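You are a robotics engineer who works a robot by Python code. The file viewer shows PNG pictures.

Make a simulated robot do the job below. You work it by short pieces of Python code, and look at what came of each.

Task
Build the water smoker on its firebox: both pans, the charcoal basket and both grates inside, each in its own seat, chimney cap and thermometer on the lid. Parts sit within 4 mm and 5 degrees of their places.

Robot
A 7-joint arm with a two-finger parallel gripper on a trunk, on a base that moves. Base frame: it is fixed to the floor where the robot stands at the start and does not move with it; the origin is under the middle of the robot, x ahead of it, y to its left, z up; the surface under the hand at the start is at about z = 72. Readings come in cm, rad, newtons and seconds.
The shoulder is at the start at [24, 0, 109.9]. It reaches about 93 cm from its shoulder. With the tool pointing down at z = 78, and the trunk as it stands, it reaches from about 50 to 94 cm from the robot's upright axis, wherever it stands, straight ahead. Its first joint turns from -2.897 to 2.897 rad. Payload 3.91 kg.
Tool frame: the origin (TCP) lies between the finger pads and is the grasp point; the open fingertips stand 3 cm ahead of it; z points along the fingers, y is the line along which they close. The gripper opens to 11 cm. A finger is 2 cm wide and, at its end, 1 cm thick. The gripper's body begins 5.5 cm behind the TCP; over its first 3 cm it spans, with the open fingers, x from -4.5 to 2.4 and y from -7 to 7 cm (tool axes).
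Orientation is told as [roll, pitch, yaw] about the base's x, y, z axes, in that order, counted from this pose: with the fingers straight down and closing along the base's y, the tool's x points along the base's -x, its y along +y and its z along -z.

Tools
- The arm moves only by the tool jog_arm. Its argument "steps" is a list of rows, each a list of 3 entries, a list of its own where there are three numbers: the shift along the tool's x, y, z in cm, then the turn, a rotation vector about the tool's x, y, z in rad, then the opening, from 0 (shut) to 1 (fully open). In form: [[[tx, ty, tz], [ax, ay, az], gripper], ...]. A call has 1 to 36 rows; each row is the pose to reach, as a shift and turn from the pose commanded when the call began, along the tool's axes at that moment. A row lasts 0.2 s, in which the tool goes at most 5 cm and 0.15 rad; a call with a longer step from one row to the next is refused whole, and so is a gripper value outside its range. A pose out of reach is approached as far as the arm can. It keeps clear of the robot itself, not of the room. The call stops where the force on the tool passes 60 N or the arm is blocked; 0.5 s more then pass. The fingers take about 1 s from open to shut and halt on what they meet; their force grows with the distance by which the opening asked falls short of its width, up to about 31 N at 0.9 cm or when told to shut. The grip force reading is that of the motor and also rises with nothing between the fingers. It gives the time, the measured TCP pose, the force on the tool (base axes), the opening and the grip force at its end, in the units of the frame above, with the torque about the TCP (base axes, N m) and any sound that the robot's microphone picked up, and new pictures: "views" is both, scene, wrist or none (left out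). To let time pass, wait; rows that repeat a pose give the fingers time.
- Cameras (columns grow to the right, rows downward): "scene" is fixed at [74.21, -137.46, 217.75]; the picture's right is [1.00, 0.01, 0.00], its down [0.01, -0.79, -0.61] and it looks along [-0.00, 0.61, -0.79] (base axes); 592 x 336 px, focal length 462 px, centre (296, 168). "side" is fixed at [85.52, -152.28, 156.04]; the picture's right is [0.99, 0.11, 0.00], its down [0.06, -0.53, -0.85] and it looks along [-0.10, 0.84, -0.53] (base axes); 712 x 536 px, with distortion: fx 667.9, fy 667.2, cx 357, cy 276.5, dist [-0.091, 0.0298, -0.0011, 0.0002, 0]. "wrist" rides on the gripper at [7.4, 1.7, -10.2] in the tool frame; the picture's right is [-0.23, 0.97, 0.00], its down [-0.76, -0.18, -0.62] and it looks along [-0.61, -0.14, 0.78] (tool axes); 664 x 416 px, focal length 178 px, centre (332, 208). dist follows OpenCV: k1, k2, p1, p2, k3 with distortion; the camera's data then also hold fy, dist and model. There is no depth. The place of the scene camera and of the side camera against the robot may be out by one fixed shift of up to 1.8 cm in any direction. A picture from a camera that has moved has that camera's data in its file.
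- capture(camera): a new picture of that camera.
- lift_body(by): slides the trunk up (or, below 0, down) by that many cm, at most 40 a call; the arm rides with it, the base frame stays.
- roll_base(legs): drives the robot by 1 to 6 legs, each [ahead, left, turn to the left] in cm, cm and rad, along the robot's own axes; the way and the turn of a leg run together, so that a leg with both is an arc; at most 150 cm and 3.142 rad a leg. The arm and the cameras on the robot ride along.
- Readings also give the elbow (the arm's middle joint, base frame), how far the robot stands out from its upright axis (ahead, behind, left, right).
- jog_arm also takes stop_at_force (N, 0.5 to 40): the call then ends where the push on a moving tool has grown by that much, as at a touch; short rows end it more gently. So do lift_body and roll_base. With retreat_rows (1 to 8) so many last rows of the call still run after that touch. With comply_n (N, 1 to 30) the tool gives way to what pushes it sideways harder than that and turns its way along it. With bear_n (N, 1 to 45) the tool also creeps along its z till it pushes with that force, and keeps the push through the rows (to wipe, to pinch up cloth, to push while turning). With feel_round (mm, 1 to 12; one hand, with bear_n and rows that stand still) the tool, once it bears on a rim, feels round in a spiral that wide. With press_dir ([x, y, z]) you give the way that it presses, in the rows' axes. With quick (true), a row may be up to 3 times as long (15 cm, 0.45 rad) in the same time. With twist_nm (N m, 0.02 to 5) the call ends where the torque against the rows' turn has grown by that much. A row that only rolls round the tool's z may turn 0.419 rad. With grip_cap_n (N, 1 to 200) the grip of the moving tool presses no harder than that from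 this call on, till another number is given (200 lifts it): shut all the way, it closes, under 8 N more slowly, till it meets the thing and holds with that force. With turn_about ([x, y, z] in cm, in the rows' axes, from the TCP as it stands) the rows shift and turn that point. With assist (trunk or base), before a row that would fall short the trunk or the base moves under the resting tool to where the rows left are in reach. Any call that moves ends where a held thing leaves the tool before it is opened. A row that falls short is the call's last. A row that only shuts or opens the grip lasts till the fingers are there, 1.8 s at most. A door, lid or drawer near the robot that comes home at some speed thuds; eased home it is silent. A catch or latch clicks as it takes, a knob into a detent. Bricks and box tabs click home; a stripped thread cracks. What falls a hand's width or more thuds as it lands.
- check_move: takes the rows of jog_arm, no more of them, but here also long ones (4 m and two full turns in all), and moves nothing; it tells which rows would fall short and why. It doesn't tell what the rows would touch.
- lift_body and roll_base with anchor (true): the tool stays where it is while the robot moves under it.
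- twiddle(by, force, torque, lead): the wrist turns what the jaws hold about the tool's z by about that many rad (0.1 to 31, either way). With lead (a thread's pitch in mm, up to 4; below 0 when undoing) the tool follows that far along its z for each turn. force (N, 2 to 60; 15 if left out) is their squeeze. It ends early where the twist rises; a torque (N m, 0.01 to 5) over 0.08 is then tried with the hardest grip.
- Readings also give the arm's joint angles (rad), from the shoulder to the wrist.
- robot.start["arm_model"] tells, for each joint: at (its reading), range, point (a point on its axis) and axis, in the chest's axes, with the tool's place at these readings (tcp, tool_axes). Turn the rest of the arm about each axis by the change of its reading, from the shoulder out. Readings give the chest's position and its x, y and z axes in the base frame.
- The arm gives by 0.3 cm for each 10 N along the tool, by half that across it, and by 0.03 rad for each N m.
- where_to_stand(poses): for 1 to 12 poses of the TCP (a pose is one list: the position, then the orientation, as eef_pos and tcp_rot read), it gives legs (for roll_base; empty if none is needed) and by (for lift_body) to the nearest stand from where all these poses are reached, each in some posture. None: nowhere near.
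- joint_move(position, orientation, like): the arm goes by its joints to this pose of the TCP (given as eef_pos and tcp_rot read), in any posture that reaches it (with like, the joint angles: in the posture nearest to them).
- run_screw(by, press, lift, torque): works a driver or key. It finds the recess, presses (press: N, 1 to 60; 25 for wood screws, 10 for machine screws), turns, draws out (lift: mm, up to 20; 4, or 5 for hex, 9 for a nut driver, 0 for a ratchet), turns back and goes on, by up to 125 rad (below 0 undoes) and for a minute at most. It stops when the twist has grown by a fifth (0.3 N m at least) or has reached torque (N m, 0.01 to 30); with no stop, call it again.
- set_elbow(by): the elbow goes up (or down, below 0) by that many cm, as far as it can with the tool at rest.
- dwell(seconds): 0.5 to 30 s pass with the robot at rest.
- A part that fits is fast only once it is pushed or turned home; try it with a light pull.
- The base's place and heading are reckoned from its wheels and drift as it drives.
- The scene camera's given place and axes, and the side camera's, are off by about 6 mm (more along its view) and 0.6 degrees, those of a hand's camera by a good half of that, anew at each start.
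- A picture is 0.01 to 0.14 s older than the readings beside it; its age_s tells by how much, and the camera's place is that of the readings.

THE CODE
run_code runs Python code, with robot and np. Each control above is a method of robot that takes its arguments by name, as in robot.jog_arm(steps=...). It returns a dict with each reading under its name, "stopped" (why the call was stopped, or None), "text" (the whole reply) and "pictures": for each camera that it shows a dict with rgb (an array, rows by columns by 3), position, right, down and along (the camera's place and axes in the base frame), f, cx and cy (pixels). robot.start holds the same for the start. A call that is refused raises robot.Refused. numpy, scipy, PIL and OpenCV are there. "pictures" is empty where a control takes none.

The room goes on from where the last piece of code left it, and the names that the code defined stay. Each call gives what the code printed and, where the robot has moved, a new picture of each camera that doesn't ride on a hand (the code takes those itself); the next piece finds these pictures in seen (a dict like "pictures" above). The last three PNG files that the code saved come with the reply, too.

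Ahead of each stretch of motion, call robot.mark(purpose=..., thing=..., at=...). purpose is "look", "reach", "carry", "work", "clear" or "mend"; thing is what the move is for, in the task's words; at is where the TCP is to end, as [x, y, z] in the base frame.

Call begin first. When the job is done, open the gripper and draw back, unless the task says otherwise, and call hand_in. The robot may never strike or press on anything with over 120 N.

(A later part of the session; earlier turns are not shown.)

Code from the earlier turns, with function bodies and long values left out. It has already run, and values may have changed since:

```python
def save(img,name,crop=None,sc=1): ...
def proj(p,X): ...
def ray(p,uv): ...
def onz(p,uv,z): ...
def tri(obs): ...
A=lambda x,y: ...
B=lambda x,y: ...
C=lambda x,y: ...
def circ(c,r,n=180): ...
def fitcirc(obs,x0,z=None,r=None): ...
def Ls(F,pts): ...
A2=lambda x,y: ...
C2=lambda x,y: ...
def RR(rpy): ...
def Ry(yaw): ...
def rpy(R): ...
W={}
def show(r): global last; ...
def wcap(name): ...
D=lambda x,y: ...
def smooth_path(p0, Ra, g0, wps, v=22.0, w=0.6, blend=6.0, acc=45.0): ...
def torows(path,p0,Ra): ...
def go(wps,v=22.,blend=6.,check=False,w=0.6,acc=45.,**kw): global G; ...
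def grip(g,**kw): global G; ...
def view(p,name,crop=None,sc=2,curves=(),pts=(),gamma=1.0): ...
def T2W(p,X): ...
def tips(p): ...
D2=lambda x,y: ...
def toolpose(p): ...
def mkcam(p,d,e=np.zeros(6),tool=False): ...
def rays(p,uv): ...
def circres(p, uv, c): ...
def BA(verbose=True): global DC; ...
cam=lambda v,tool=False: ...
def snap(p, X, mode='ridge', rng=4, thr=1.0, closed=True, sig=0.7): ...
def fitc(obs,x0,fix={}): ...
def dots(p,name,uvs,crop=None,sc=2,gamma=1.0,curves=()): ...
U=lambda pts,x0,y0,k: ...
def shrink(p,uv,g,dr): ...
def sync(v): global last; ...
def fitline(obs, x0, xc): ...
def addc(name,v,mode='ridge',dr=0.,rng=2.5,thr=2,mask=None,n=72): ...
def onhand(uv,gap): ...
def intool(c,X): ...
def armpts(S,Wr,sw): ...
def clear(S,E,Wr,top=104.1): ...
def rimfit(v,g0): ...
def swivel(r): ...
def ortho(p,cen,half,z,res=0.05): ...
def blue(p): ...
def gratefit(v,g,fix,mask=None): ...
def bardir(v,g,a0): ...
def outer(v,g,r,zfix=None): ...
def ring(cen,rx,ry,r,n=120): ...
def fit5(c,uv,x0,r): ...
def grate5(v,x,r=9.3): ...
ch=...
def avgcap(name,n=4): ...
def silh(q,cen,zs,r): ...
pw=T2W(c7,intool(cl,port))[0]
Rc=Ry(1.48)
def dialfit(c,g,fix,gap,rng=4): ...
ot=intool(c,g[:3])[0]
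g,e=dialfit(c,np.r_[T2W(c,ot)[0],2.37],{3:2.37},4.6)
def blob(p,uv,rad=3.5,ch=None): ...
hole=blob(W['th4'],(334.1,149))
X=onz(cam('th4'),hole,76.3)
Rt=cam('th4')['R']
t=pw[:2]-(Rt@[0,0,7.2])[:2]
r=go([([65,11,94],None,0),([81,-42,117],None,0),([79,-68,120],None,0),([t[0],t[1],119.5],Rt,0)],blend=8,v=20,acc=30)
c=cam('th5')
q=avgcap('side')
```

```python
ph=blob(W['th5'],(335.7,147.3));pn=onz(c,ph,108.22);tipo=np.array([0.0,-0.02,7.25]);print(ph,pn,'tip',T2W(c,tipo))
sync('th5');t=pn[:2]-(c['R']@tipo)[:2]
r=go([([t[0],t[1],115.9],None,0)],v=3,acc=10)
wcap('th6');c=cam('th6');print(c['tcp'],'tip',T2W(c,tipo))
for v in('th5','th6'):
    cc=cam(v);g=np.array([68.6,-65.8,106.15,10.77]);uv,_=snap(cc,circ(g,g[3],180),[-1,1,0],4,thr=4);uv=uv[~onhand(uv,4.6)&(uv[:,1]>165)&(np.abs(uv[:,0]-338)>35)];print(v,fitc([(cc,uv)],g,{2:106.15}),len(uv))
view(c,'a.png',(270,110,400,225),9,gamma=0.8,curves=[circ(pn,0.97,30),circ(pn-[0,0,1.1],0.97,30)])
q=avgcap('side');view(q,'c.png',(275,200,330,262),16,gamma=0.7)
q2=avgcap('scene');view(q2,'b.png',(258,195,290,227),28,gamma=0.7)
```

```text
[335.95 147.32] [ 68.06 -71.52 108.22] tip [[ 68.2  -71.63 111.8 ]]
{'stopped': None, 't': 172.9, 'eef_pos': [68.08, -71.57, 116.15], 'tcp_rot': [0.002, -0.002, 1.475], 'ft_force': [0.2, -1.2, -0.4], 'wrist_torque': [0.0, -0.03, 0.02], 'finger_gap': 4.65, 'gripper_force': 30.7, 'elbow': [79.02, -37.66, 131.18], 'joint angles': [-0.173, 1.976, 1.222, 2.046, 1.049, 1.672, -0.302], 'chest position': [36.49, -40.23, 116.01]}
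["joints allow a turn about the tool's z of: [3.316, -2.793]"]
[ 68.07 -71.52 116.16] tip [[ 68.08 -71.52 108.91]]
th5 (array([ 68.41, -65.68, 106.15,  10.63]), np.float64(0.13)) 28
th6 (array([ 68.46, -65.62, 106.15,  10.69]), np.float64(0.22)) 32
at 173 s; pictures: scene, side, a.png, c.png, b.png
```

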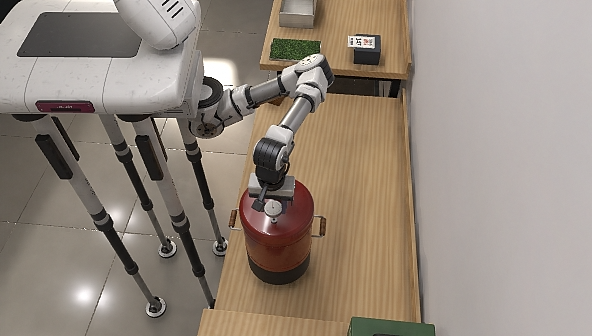

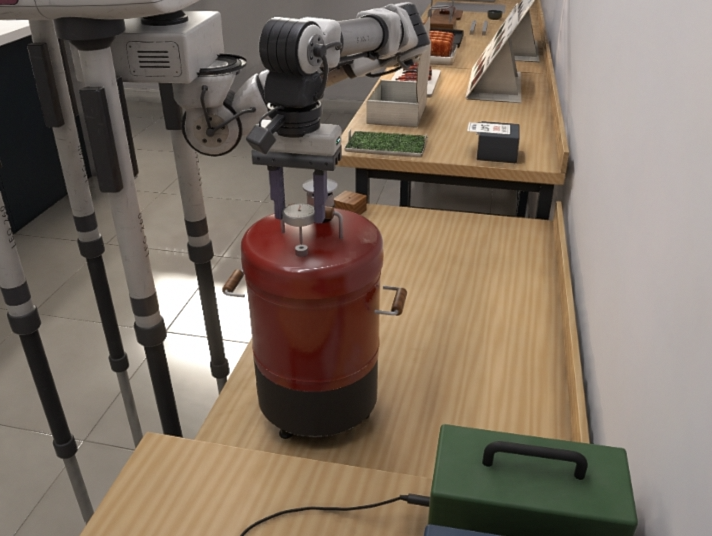

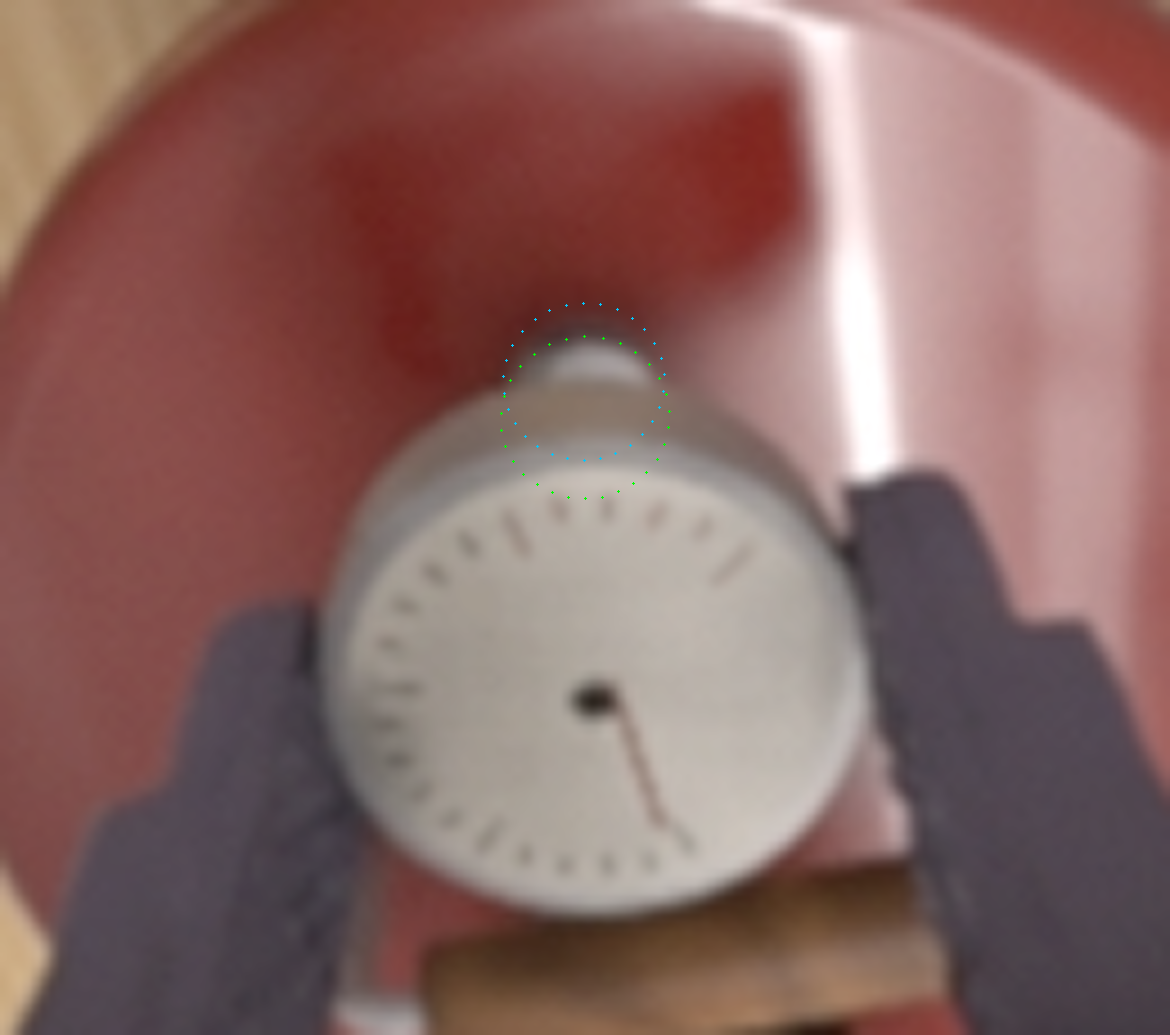

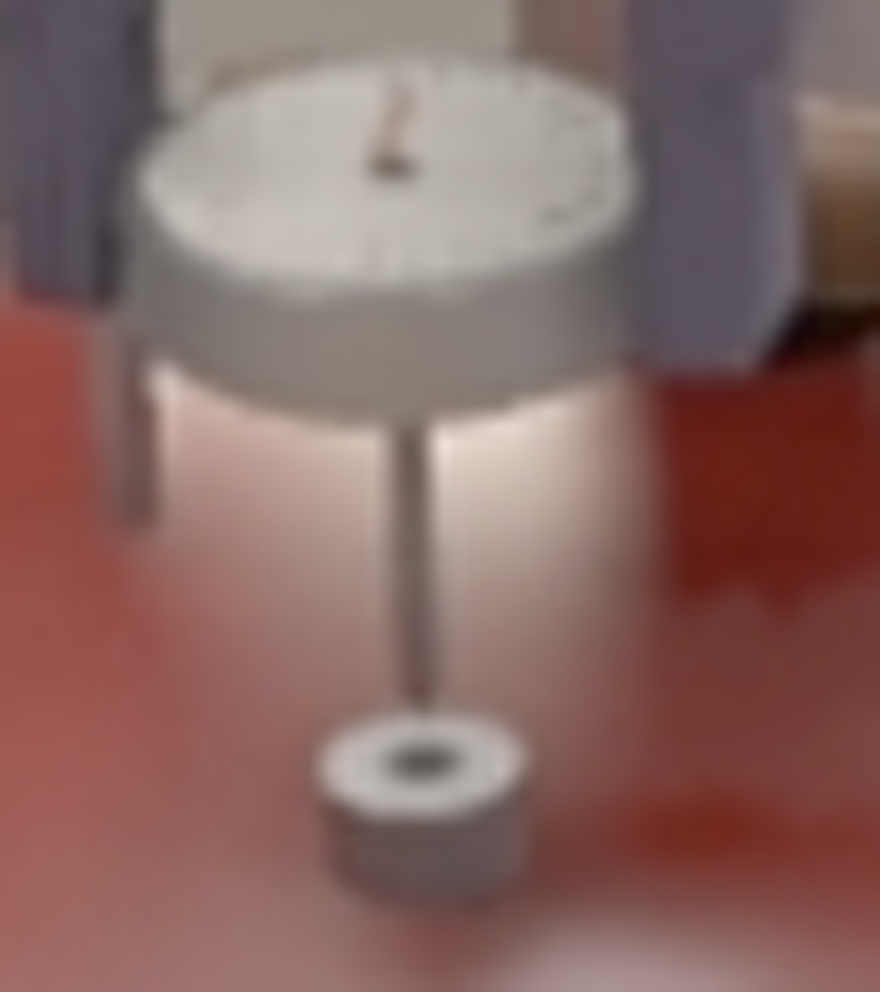

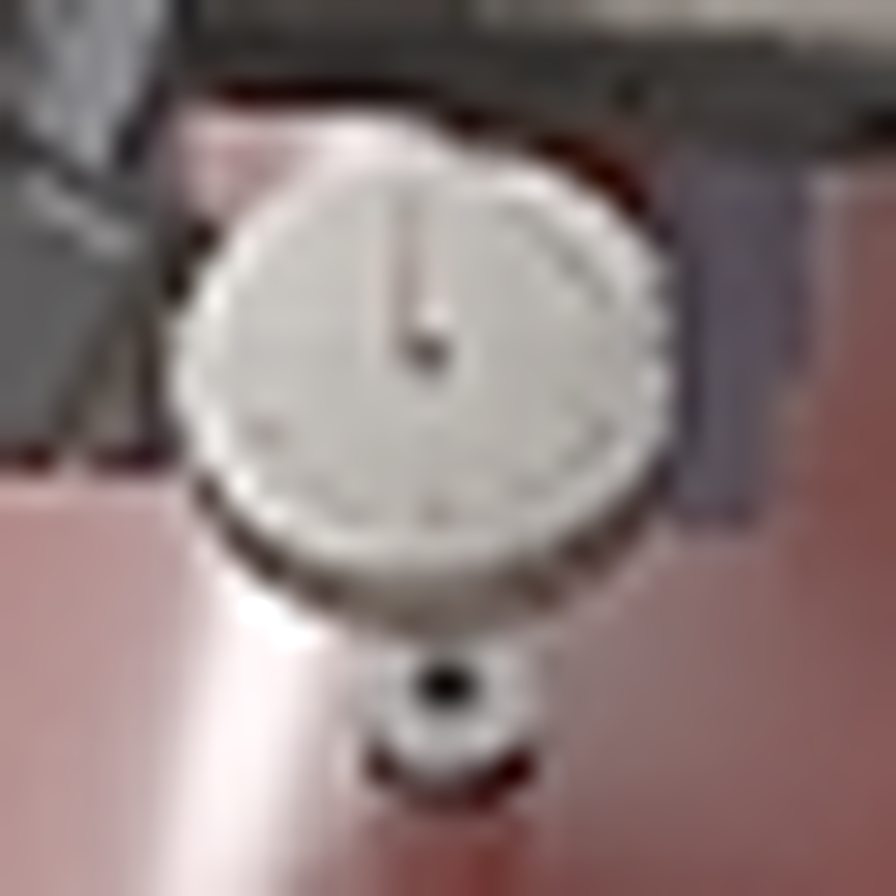

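```python
sync('th6');t=c['tcp']+[-0.02,0.02,0]
r=go([([t[0],t[1],111.0],None,0)],v=1.5,acc=10,stop_at_force=3)
wcap('th7');c=cam('th7');print(c['tcp'],'dial underside',T2W(c,[0,0,3.35]),'hub',blob(W['th7'],(335.7,188)))
view(c,'a.png',(270,110,400,225),9,gamma=0.8)
q=avgcap('side');view(q,'c.png',(275,210,330,272),16,gamma=0.7)
```

```text
{'stopped': "stopped in row 9: the force on the tool changed by as much as was asked; the commanded pose now lies on the row's line, as far along as the tool got", 't': 175.2, 'eef_pos': [68.08, -71.62, 114.07], 'tcp_rot': [0.002, -0.002, 1.475], 'ft_force': [0.5, -0.2, -2.9], 'wrist_torque': [-0.01, -0.01, -0.02], 'finger_gap': 4.65, 'gripper_force': 31.0, 'elbow': [79.51, -37.79, 130.42], 'joint angles': [-0.173, 1.955, 1.26, 2.077, 1.084, 1.639, -0.311], 'chest position': [36.5, -40.24, 116.0]}
["joints allow a turn about the tool's z of: [3.316, -2.793]", "stopped in row 9: the force on the tool changed by as much as was asked; the commanded pose now lies on the row's line, as far along as the tool got"]
[ 68.08 -71.57 114.04] dial underside [[ 68.07 -71.56 110.69]] hub [336.25 187.9 ]
at 175 s; pictures: scene, side, a.png, c.png
```

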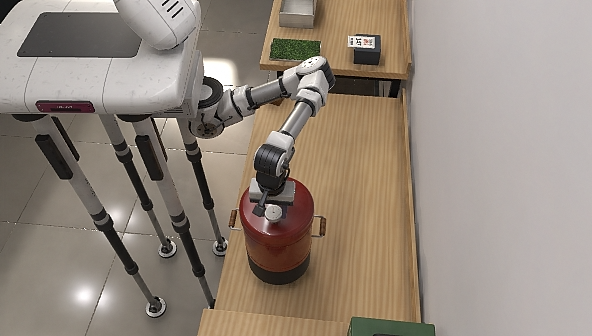

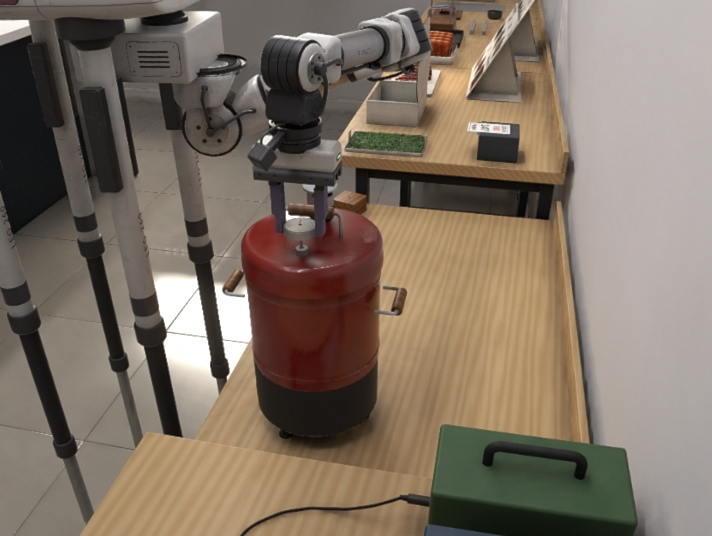

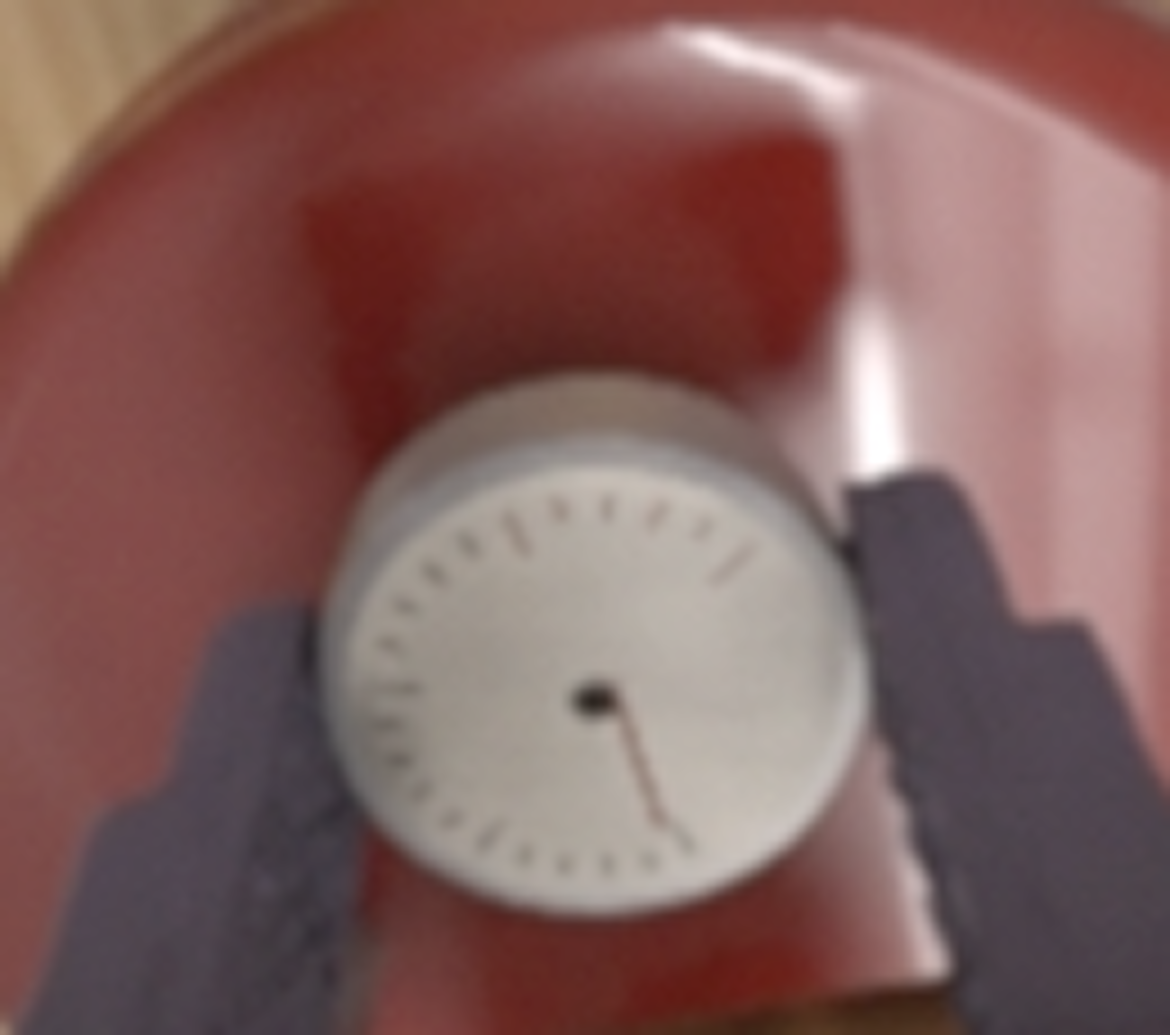

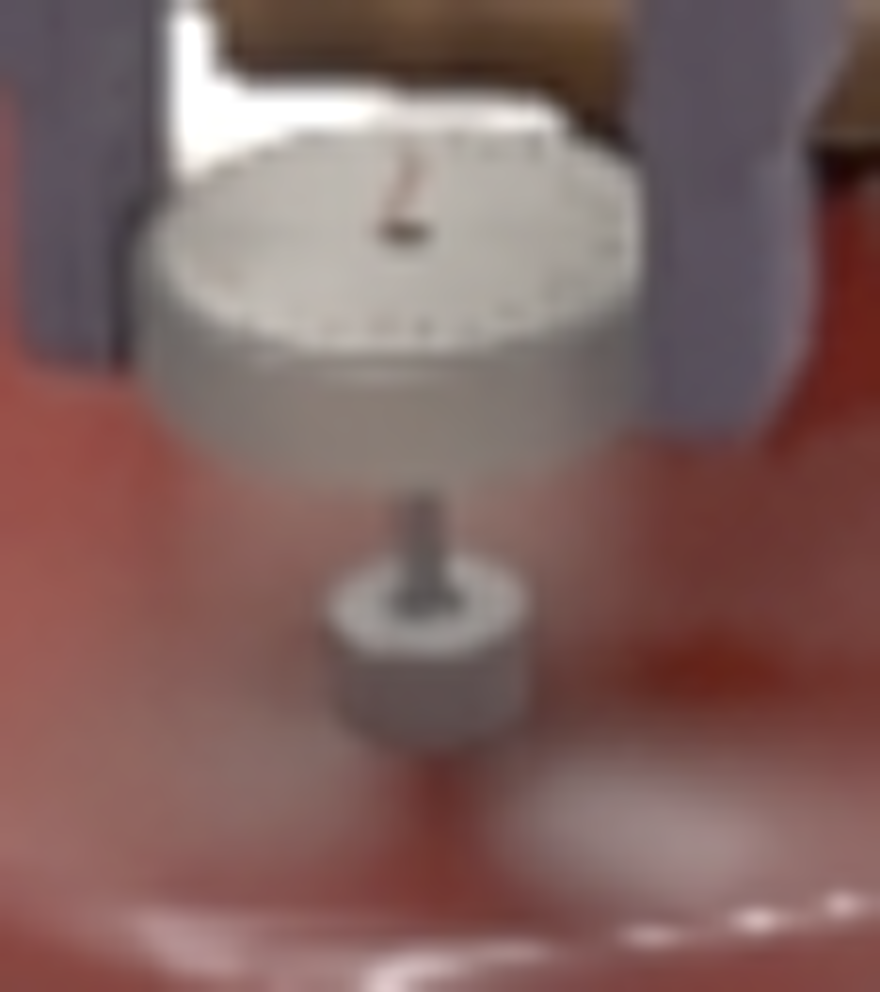

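```python
sync('th7');t=c['tcp']
robot.mark(purpose='work',thing='thermometer',at=[t[0],t[1],111.55])
r=go([([t[0],t[1],111.0],None,0)],v=1.2,acc=10,stop_at_force=14)
wcap('th8');c=cam('th8');print(c['tcp'],'dial underside',T2W(c,[0,0,3.35]),'hub',blob(W['th8'],(335.7,188)))
view(c,'a.png',(270,110,400,225),9,gamma=0.8)
q=avgcap('side');view(q,'c.png',(275,210,330,272),16,gamma=0.7)
```

```text
{'stopped': None, 't': 178.1, 'eef_pos': [68.14, -71.63, 111.56], 'tcp_rot': [0.0, -0.001, 1.477], 'ft_force': [1.8, -2.1, 13.7], 'wrist_torque': [-0.02, -0.04, 0.05], 'finger_gap': 4.65, 'gripper_force': 31.2, 'elbow': [79.8, -37.69, 129.54], 'joint angles': [-0.173, 1.932, 1.306, 2.112, 1.127, 1.6, -0.323], 'chest position': [36.45, -40.2, 116.03]}
["joints allow a turn about the tool's z of: [3.491, -2.793]", 'heard: snap']
[ 68.11 -71.57 111.62] dial underside [[ 68.11 -71.57 108.27]] hub [336.23 187.91]
at 178 s; pictures: scene, side, a.png, c.png
```

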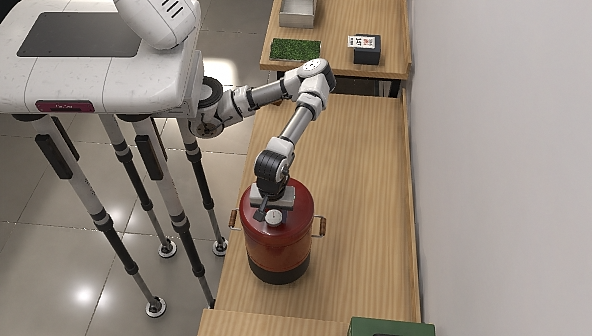

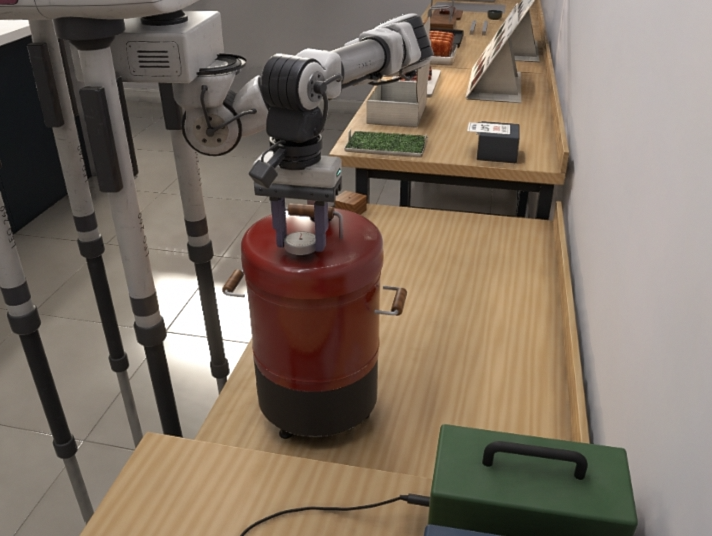

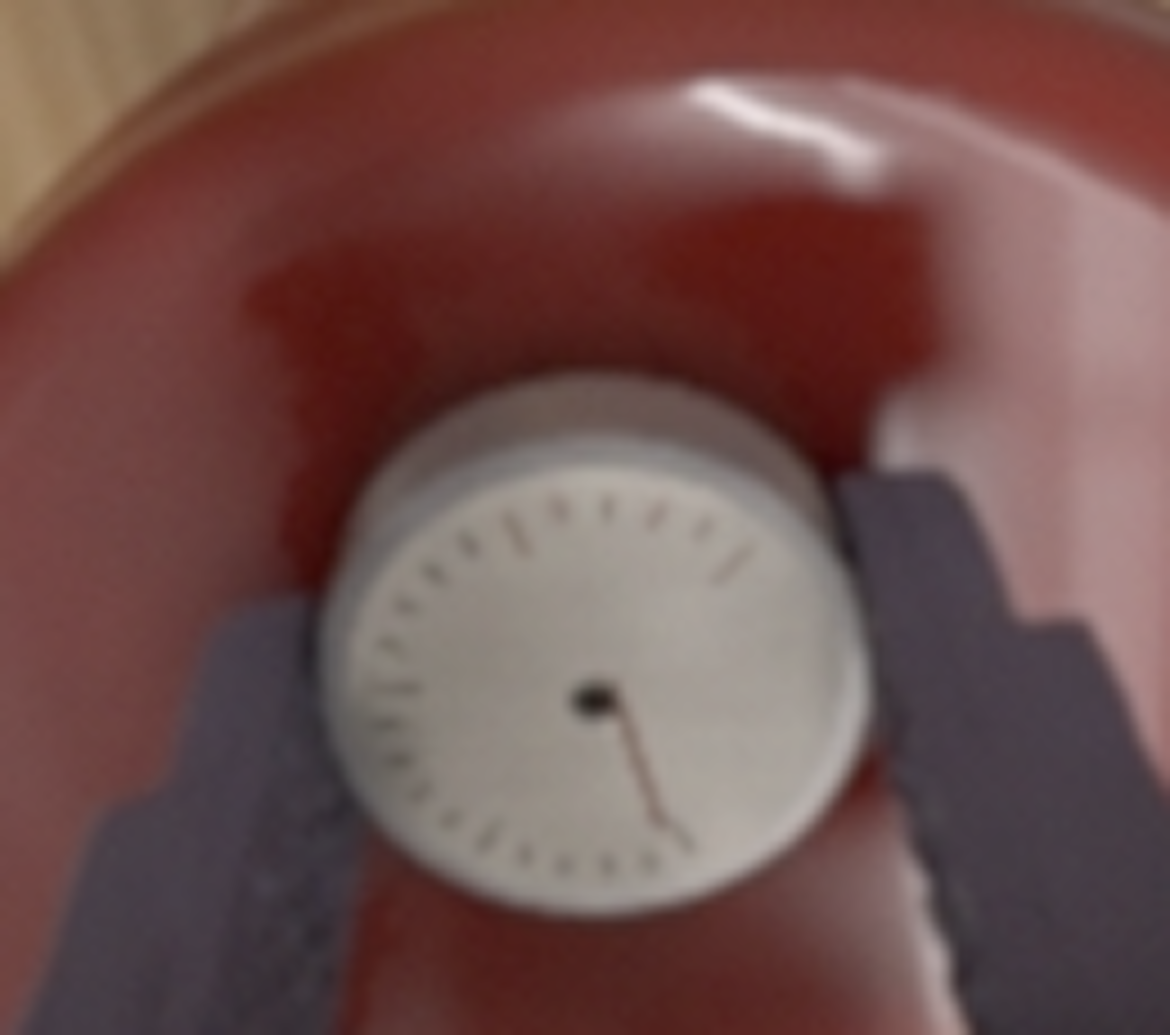

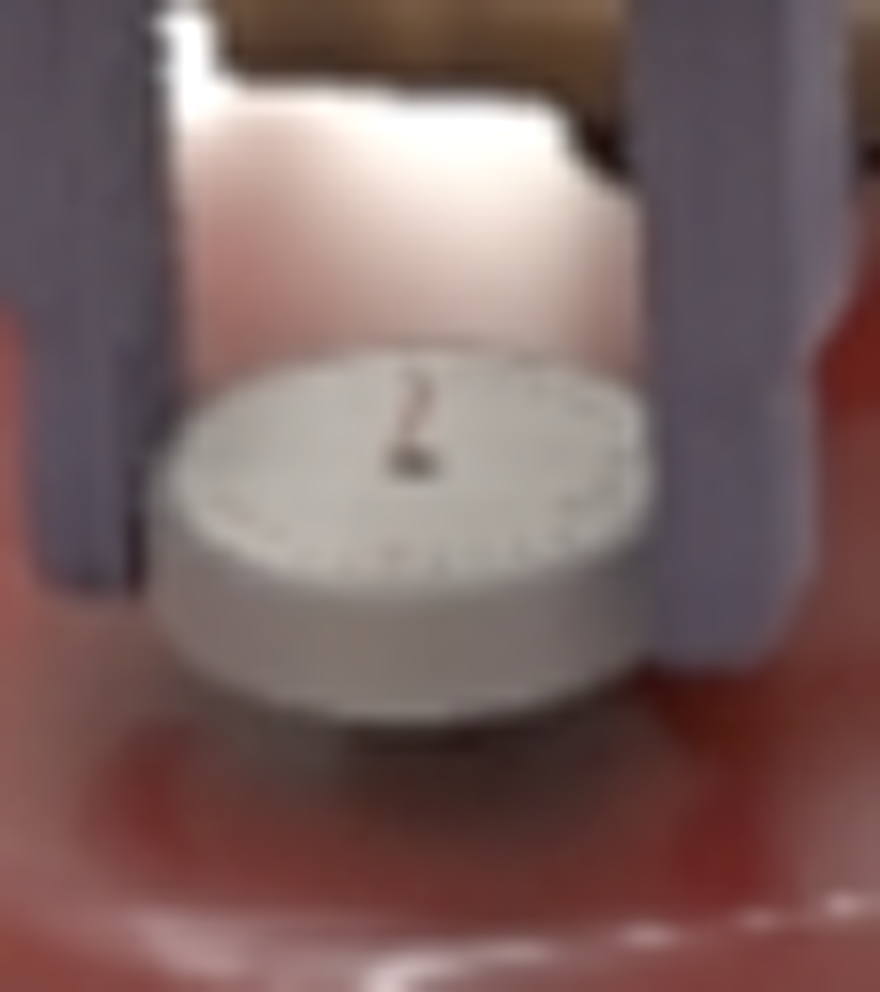

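```python
r=robot.jog_arm(steps=[[[0,0,-0.3],[0,0,0],0],[[0,0,-0.58],[0,0,0],0]]);show(r)
# height of the collar's top face under the chimney's mouth, from three views
O=[(cam('l1'),U([(818,350),(840,285),(890,232),(960,203),(1030,205),(1085,237),(1118,285)],260,90,7.5)),(cam('l2'),U([(822,570),(850,520),(900,490),(950,484),(995,505),(1015,535)],150,0,3.5))]
print('collar top',fitc(O,[ch[0],ch[1],78.5,2.15],{0:ch[0],1:ch[1]}),'chimney',ch)
view(cam('l2'),'a.png',(370,125,455,208),12,gamma=0.5,curves=[circ(ch,ch[3],60),circ([ch[0],ch[1],78.8],2.15,60),circ([ch[0],ch[1],78.8],1.72,60)])
view(cam('th5'),'b.png',(325,195,385,250),16,gamma=0.6,curves=[circ([69.0,-59.93,109.94],2.13,60)])
```

```text
{'stopped': None, 't': 178.7, 'eef_pos': [68.15, -71.64, 111.56], 'tcp_rot': [0.002, -0.001, 1.477], 'ft_force': [-0.9, 0.2, 0.1], 'wrist_torque': [-0.05, -0.03, 0.04], 'finger_gap': 4.65, 'gripper_force': 30.6, 'elbow': [79.8, -37.69, 129.54], 'joint angles': [-0.175, 1.932, 1.304, 2.112, 1.124, 1.6, -0.323], 'chest position': [36.49, -40.23, 115.99]}
["joints allow a turn about the tool's z of: [3.491, -2.793]"]
collar top (array([ 68.23, -11.77,  78.33,   2.16]), np.float64(0.8)) chimney [ 68.23 -11.77  80.07   1.7 ]
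at 179 s; pictures: scene, side, a.png, b.png
```

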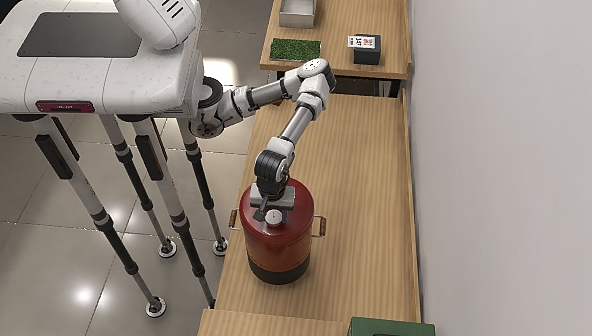

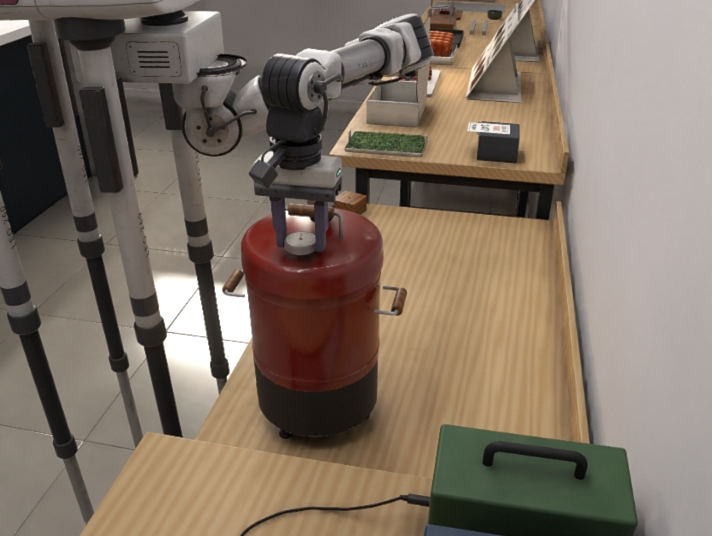

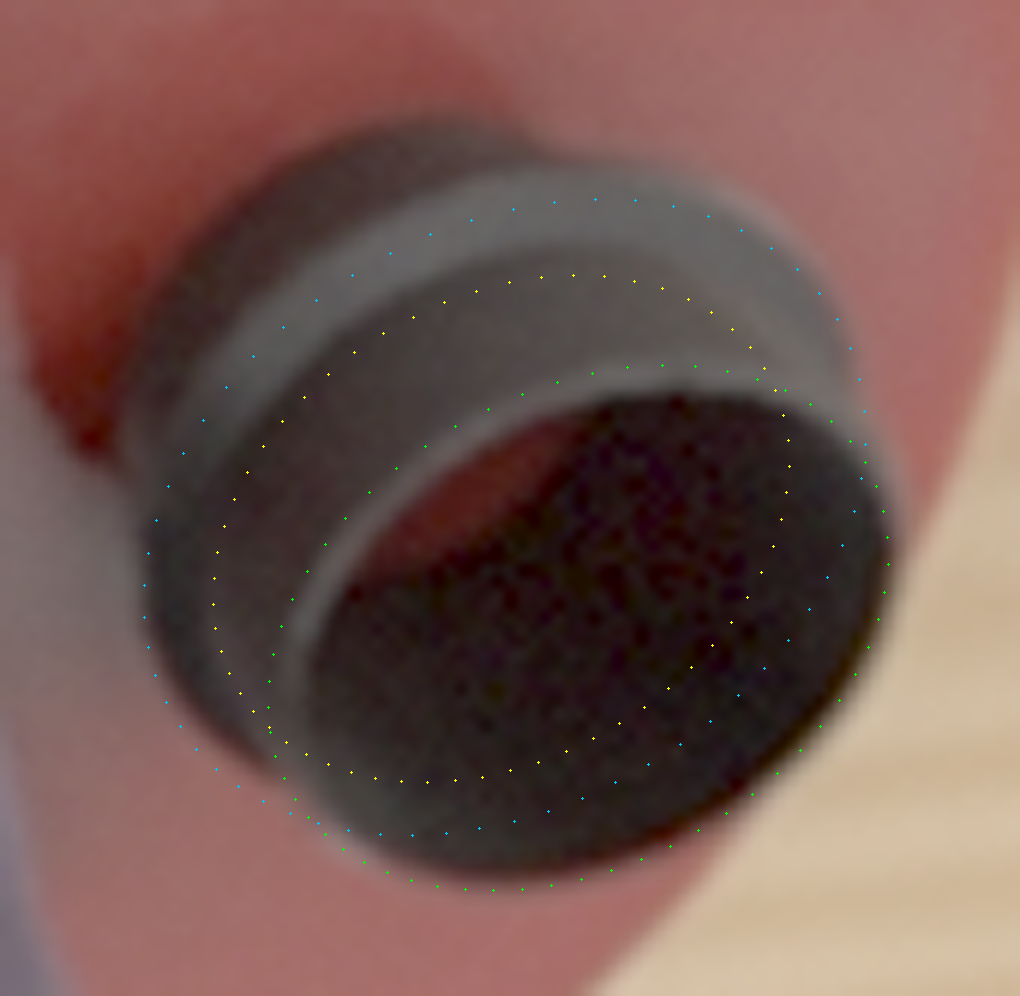

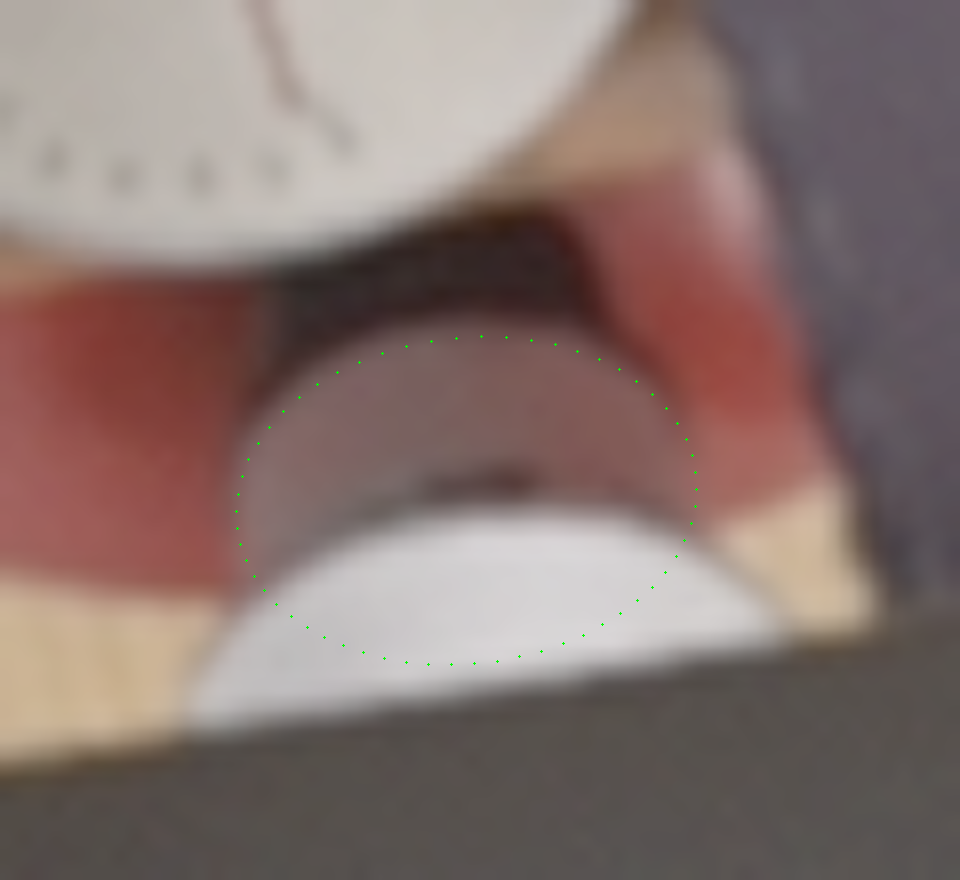

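```python
r=robot.jog_arm(steps=[[[0,0,-0.11],[0,0,0],0]]);show(r)
robot.mark(purpose='clear',thing='thermometer',at=[68.15,-71.6,119])
grip(0.6)
wcap('th9');sync('th9');print('hub',blob(W['th9'],(335.7,188)))
robot.mark(purpose='reach',thing='chimney cap',at=[69.03,-59.97,114.55])
r=go([([68.15,-71.6,120],Rc,0.62),([69.03,-59.97,120],Rc,0.64),([69.03,-59.97,114.55],Rc,0.64)],v=12,blend=2,acc=25)
wcap('c7');c=cam('c7');g=np.array([69.03,-59.93,112.9,2.71])
uv,_=snap(c,circ(g,g[3],60),[0.7,0,-1],4,thr=2);uv=uv[~onhand(uv,7)];g,e=fitc([(c,uv)],g,{3:2.71});print(g,e,intool(c,g[:3]))
view(c,'a.png',(265,110,410,235),8,gamma=0.7,curves=[circ(g,g[3],60)])
q=avgcap('side');view(q,'c.png',(275,165,365,265),10,gamma=0.7);qcap0=q
```

```text
{'stopped': None, 't': 179.0, 'eef_pos': [68.15, -71.64, 111.56], 'tcp_rot': [0.002, -0.002, 1.475], 'ft_force': [-0.1, 0.0, -2.6], 'wrist_torque': [-0.1, -0.01, 0.01], 'finger_gap': 4.65, 'gripper_force': 30.9, 'elbow': [79.8, -37.69, 129.54], 'joint angles': [-0.173, 1.932, 1.304, 2.112, 1.124, 1.602, -0.323], 'chest position': [36.49, -40.23, 116.0]}
["joints allow a turn about the tool's z of: [3.491, -2.793]"]
{'stopped': None, 't': 179.8, 'eef_pos': [68.06, -71.58, 111.8], 'tcp_rot': [0.002, -0.002, 1.475], 'ft_force': [0.6, 0.6, -0.1], 'wrist_torque': [0.0, 0.03, 0.02], 'finger_gap': 6.66, 'gripper_force': 0.0, 'elbow': [80.0, -37.53, 129.74], 'joint angles': [-0.173, 1.934, 1.302, 2.11, 1.122, 1.602, -0.323], 'chest position': [36.5, -40.23, 116.01]}
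['mean force: [-0.33, 0.04, -1.64]', "joints allow a turn about the tool's z of: [3.491, -2.793]"]
hub [336.17 187.2 ]
{'stopped': None, 't': 182.7, 'eef_pos': [69.03, -59.86, 114.34], 'tcp_rot': [0.003, 0.0, 1.485], 'ft_force': [0.5, 1.0, 0.0], 'wrist_torque': [-0.01, 0.01, -0.01], 'finger_gap': 6.94, 'gripper_force': 0.1, 'elbow': [77.55, -25.55, 127.72], 'joint angles': [-0.522, 1.843, 1.066, 2.309, 1.025, 1.735, -0.241], 'chest position': [36.4, -40.18, 115.99]}
["joints allow a turn about the tool's z of: [3.316, -2.967]"]
[ 69.04 -59.95 112.85   2.71] 0.14 [[ 0.16 -0.06  1.54]]
at 183 s; pictures: scene, side, a.png, c.png
```

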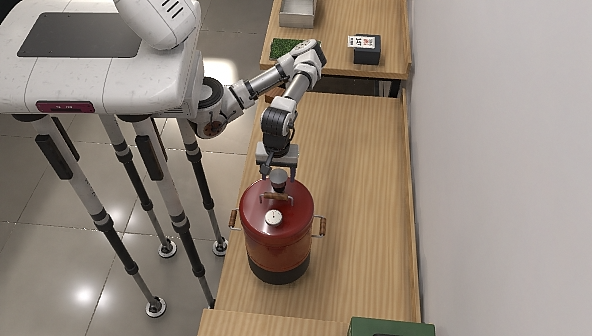

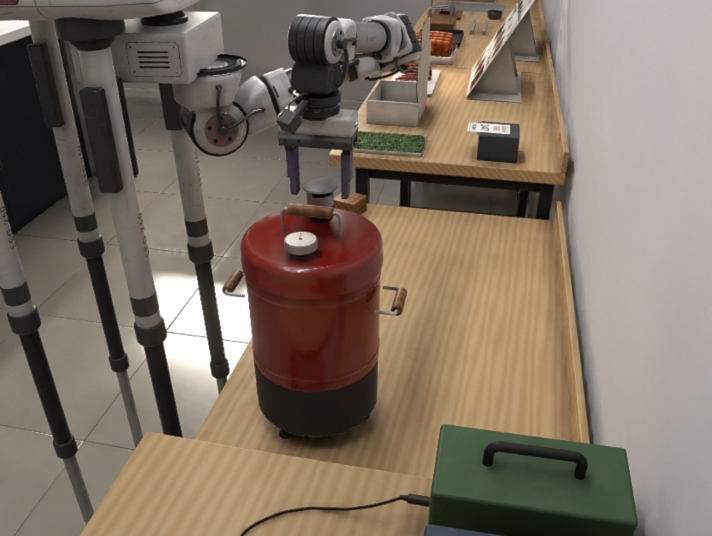

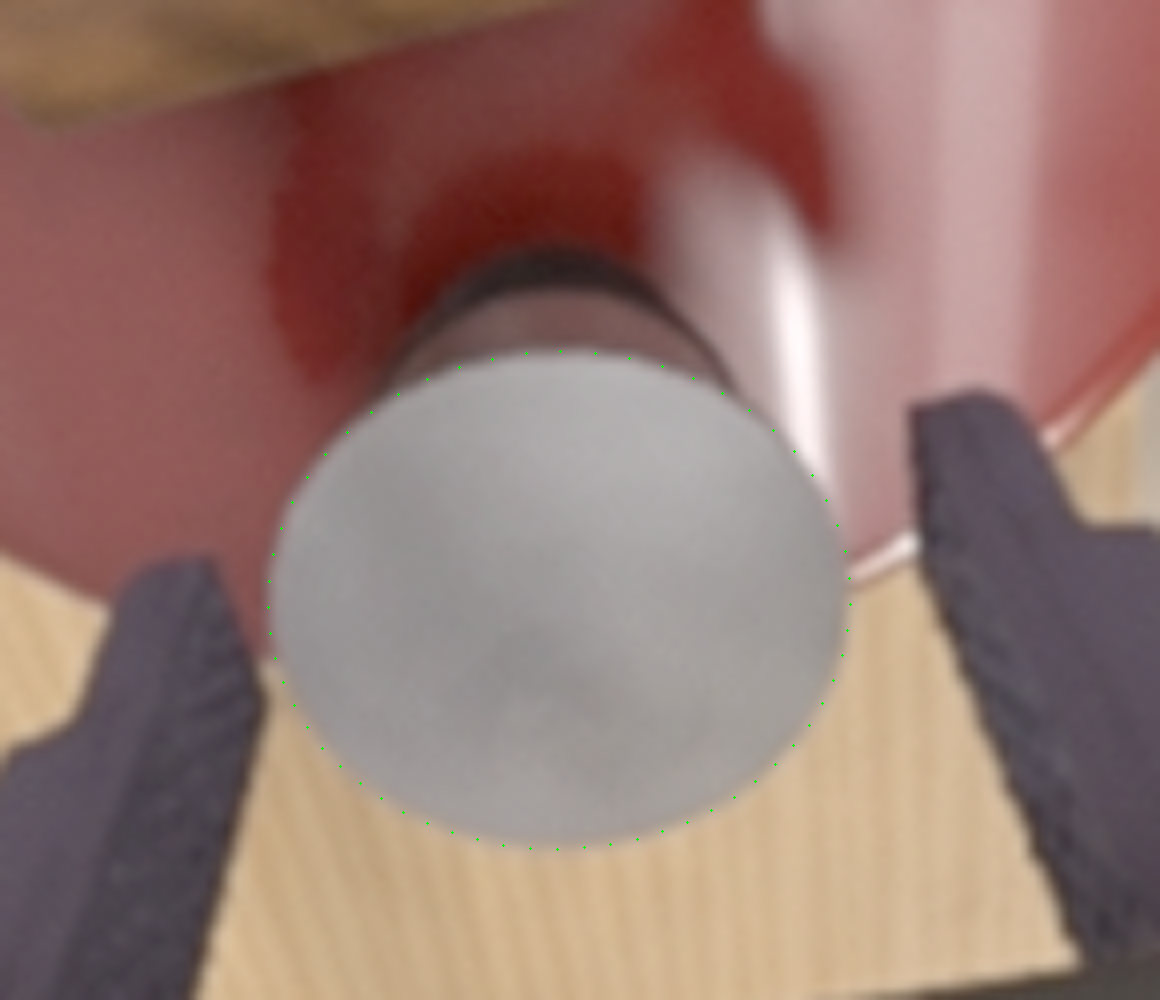

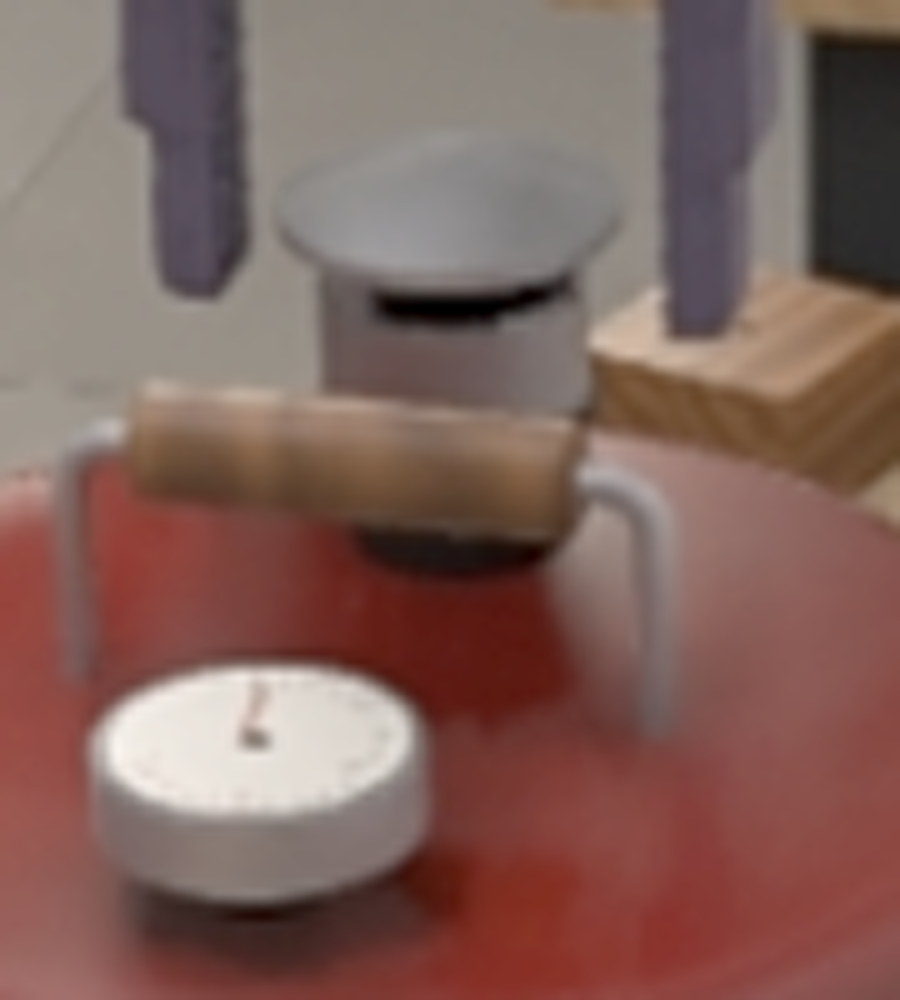

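```python
robot.mark(purpose='work',thing='chimney cap',at=[69.05,-59.95,114.0])
r=robot.jog_arm(steps=[[[0.1,-0.04,0],[0,0,0],0.55],[[0.1,-0.04,0],[0,0,0],0]]);G=0;show(r)
z0=r['eef_pos'][2]
r=robot.jog_arm(steps=[[[0,0,0.2*k],[0,0,0],0] for k in range(1,7)],stop_at_force=20);show(r)
wcap('c8');c=cam('c8');uv,_=snap(c,circ(g,g[3],60),[0.7,0,-1],4,thr=2);uv=uv[~onhand(uv,5.3)];g,e=fitc([(c,uv)],g,{3:2.71});print(g,e,intool(c,g[:3]),'sank',z0-r['eef_pos'][2])
q=avgcap('side');view(q,'c.png',(275,165,365,265),10,gamma=0.7)
```

```text
{'stopped': None, 't': 184.0, 'eef_pos': [69.02, -59.96, 114.5], 'tcp_rot': [-0.003, -0.002, 1.483], 'ft_force': [0.1, 0.4, 0.1], 'wrist_torque': [-0.04, 0.04, 0.01], 'finger_gap': 5.24, 'gripper_force': 31.5, 'elbow': [77.77, -25.53, 127.19], 'joint angles': [-0.518, 1.847, 1.07, 2.306, 1.028, 1.733, -0.241], 'chest position': [36.4, -40.18, 115.99]}
["joints allow a turn about the tool's z of: [3.316, -2.967]"]
{'stopped': "stopped in row 6: the force on the tool changed by as much as was asked; the commanded pose now lies on the row's line, as far along as the tool got", 't': 185.7, 'eef_pos': [68.99, -60.02, 114.34], 'tcp_rot': [-0.004, 0.0, 1.483], 'ft_force': [0.9, 0.3, 3.5], 'wrist_torque': [-0.01, -0.06, 0.01], 'finger_gap': 5.24, 'gripper_force': 31.0, 'elbow': [77.47, -25.7, 127.18], 'joint angles': [-0.52, 1.847, 1.072, 2.309, 1.03, 1.73, -0.241], 'chest position': [36.38, -40.18, 115.97]}
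["joints allow a turn about the tool's z of: [3.316, -2.967]", 'heard: snap', "stopped in row 6: the force on the tool changed by as much as was asked; the commanded pose now lies on the row's line, as far along as the tool got"]
[ 69.06 -59.93 112.74   2.71] 0.12 [[-0.02 -0.04  1.57]] sank 0.1599999999999966
at 186 s; pictures: scene, side, c.png
```

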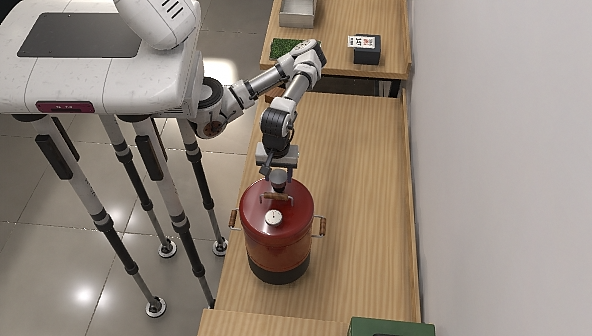

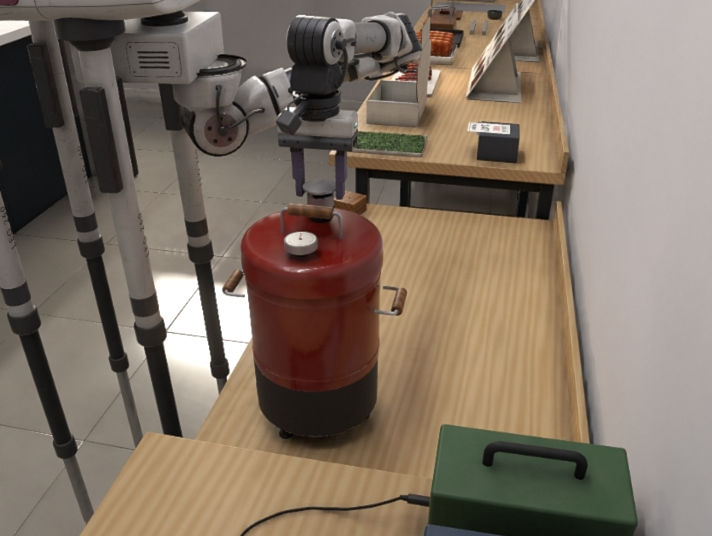

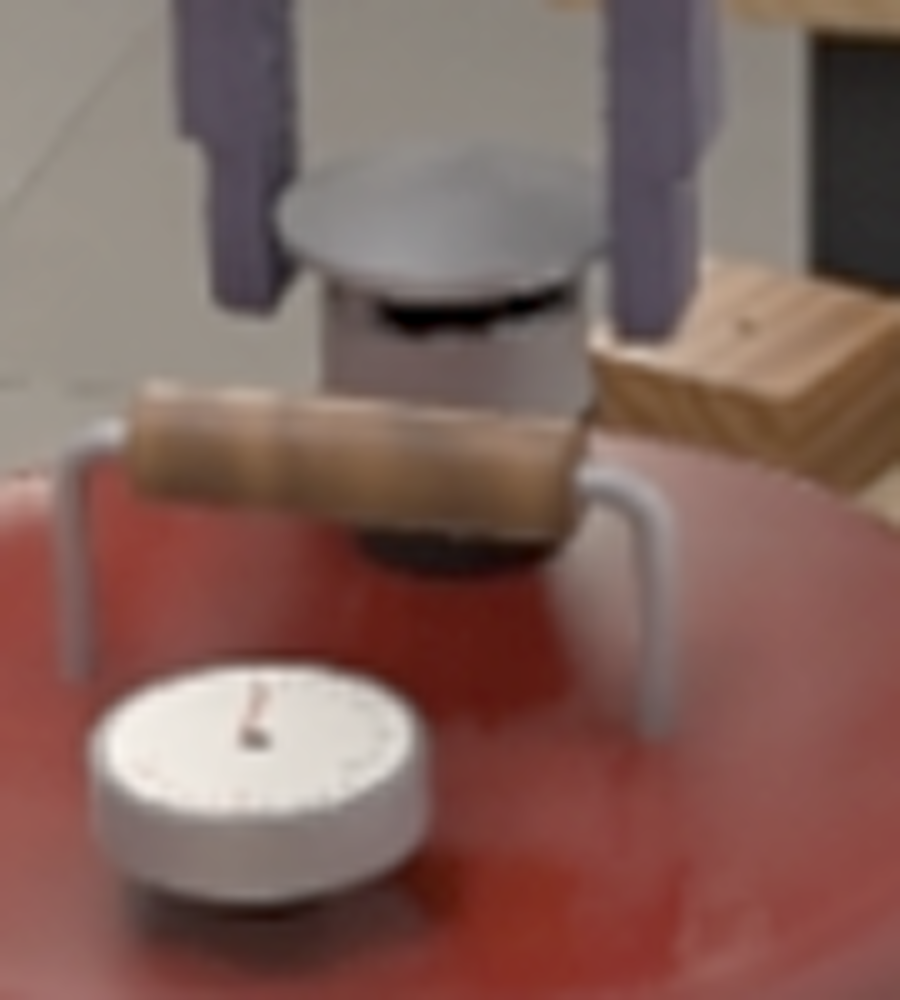

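```python
r=robot.jog_arm(steps=[[[0,0,-0.25],[0,0,0],0]]);show(r)
```

```text
{'stopped': None, 't': 186.9, 'eef_pos': [69.04, -59.97, 114.52], 'tcp_rot': [-0.005, -0.007, 1.484], 'ft_force': [-0.5, 0.0, -0.6], 'wrist_torque': [0.16, -0.01, 0.03], 'finger_gap': 5.24, 'gripper_force': 30.5, 'elbow': [77.49, -25.52, 127.71], 'joint angles': [-0.517, 1.854, 1.068, 2.304, 1.021, 1.735, -0.243], 'chest position': [36.42, -40.2, 115.98]}
["joints allow a turn about the tool's z of: [3.316, -2.967]"]
at 187 s; pictures: scene, side
```

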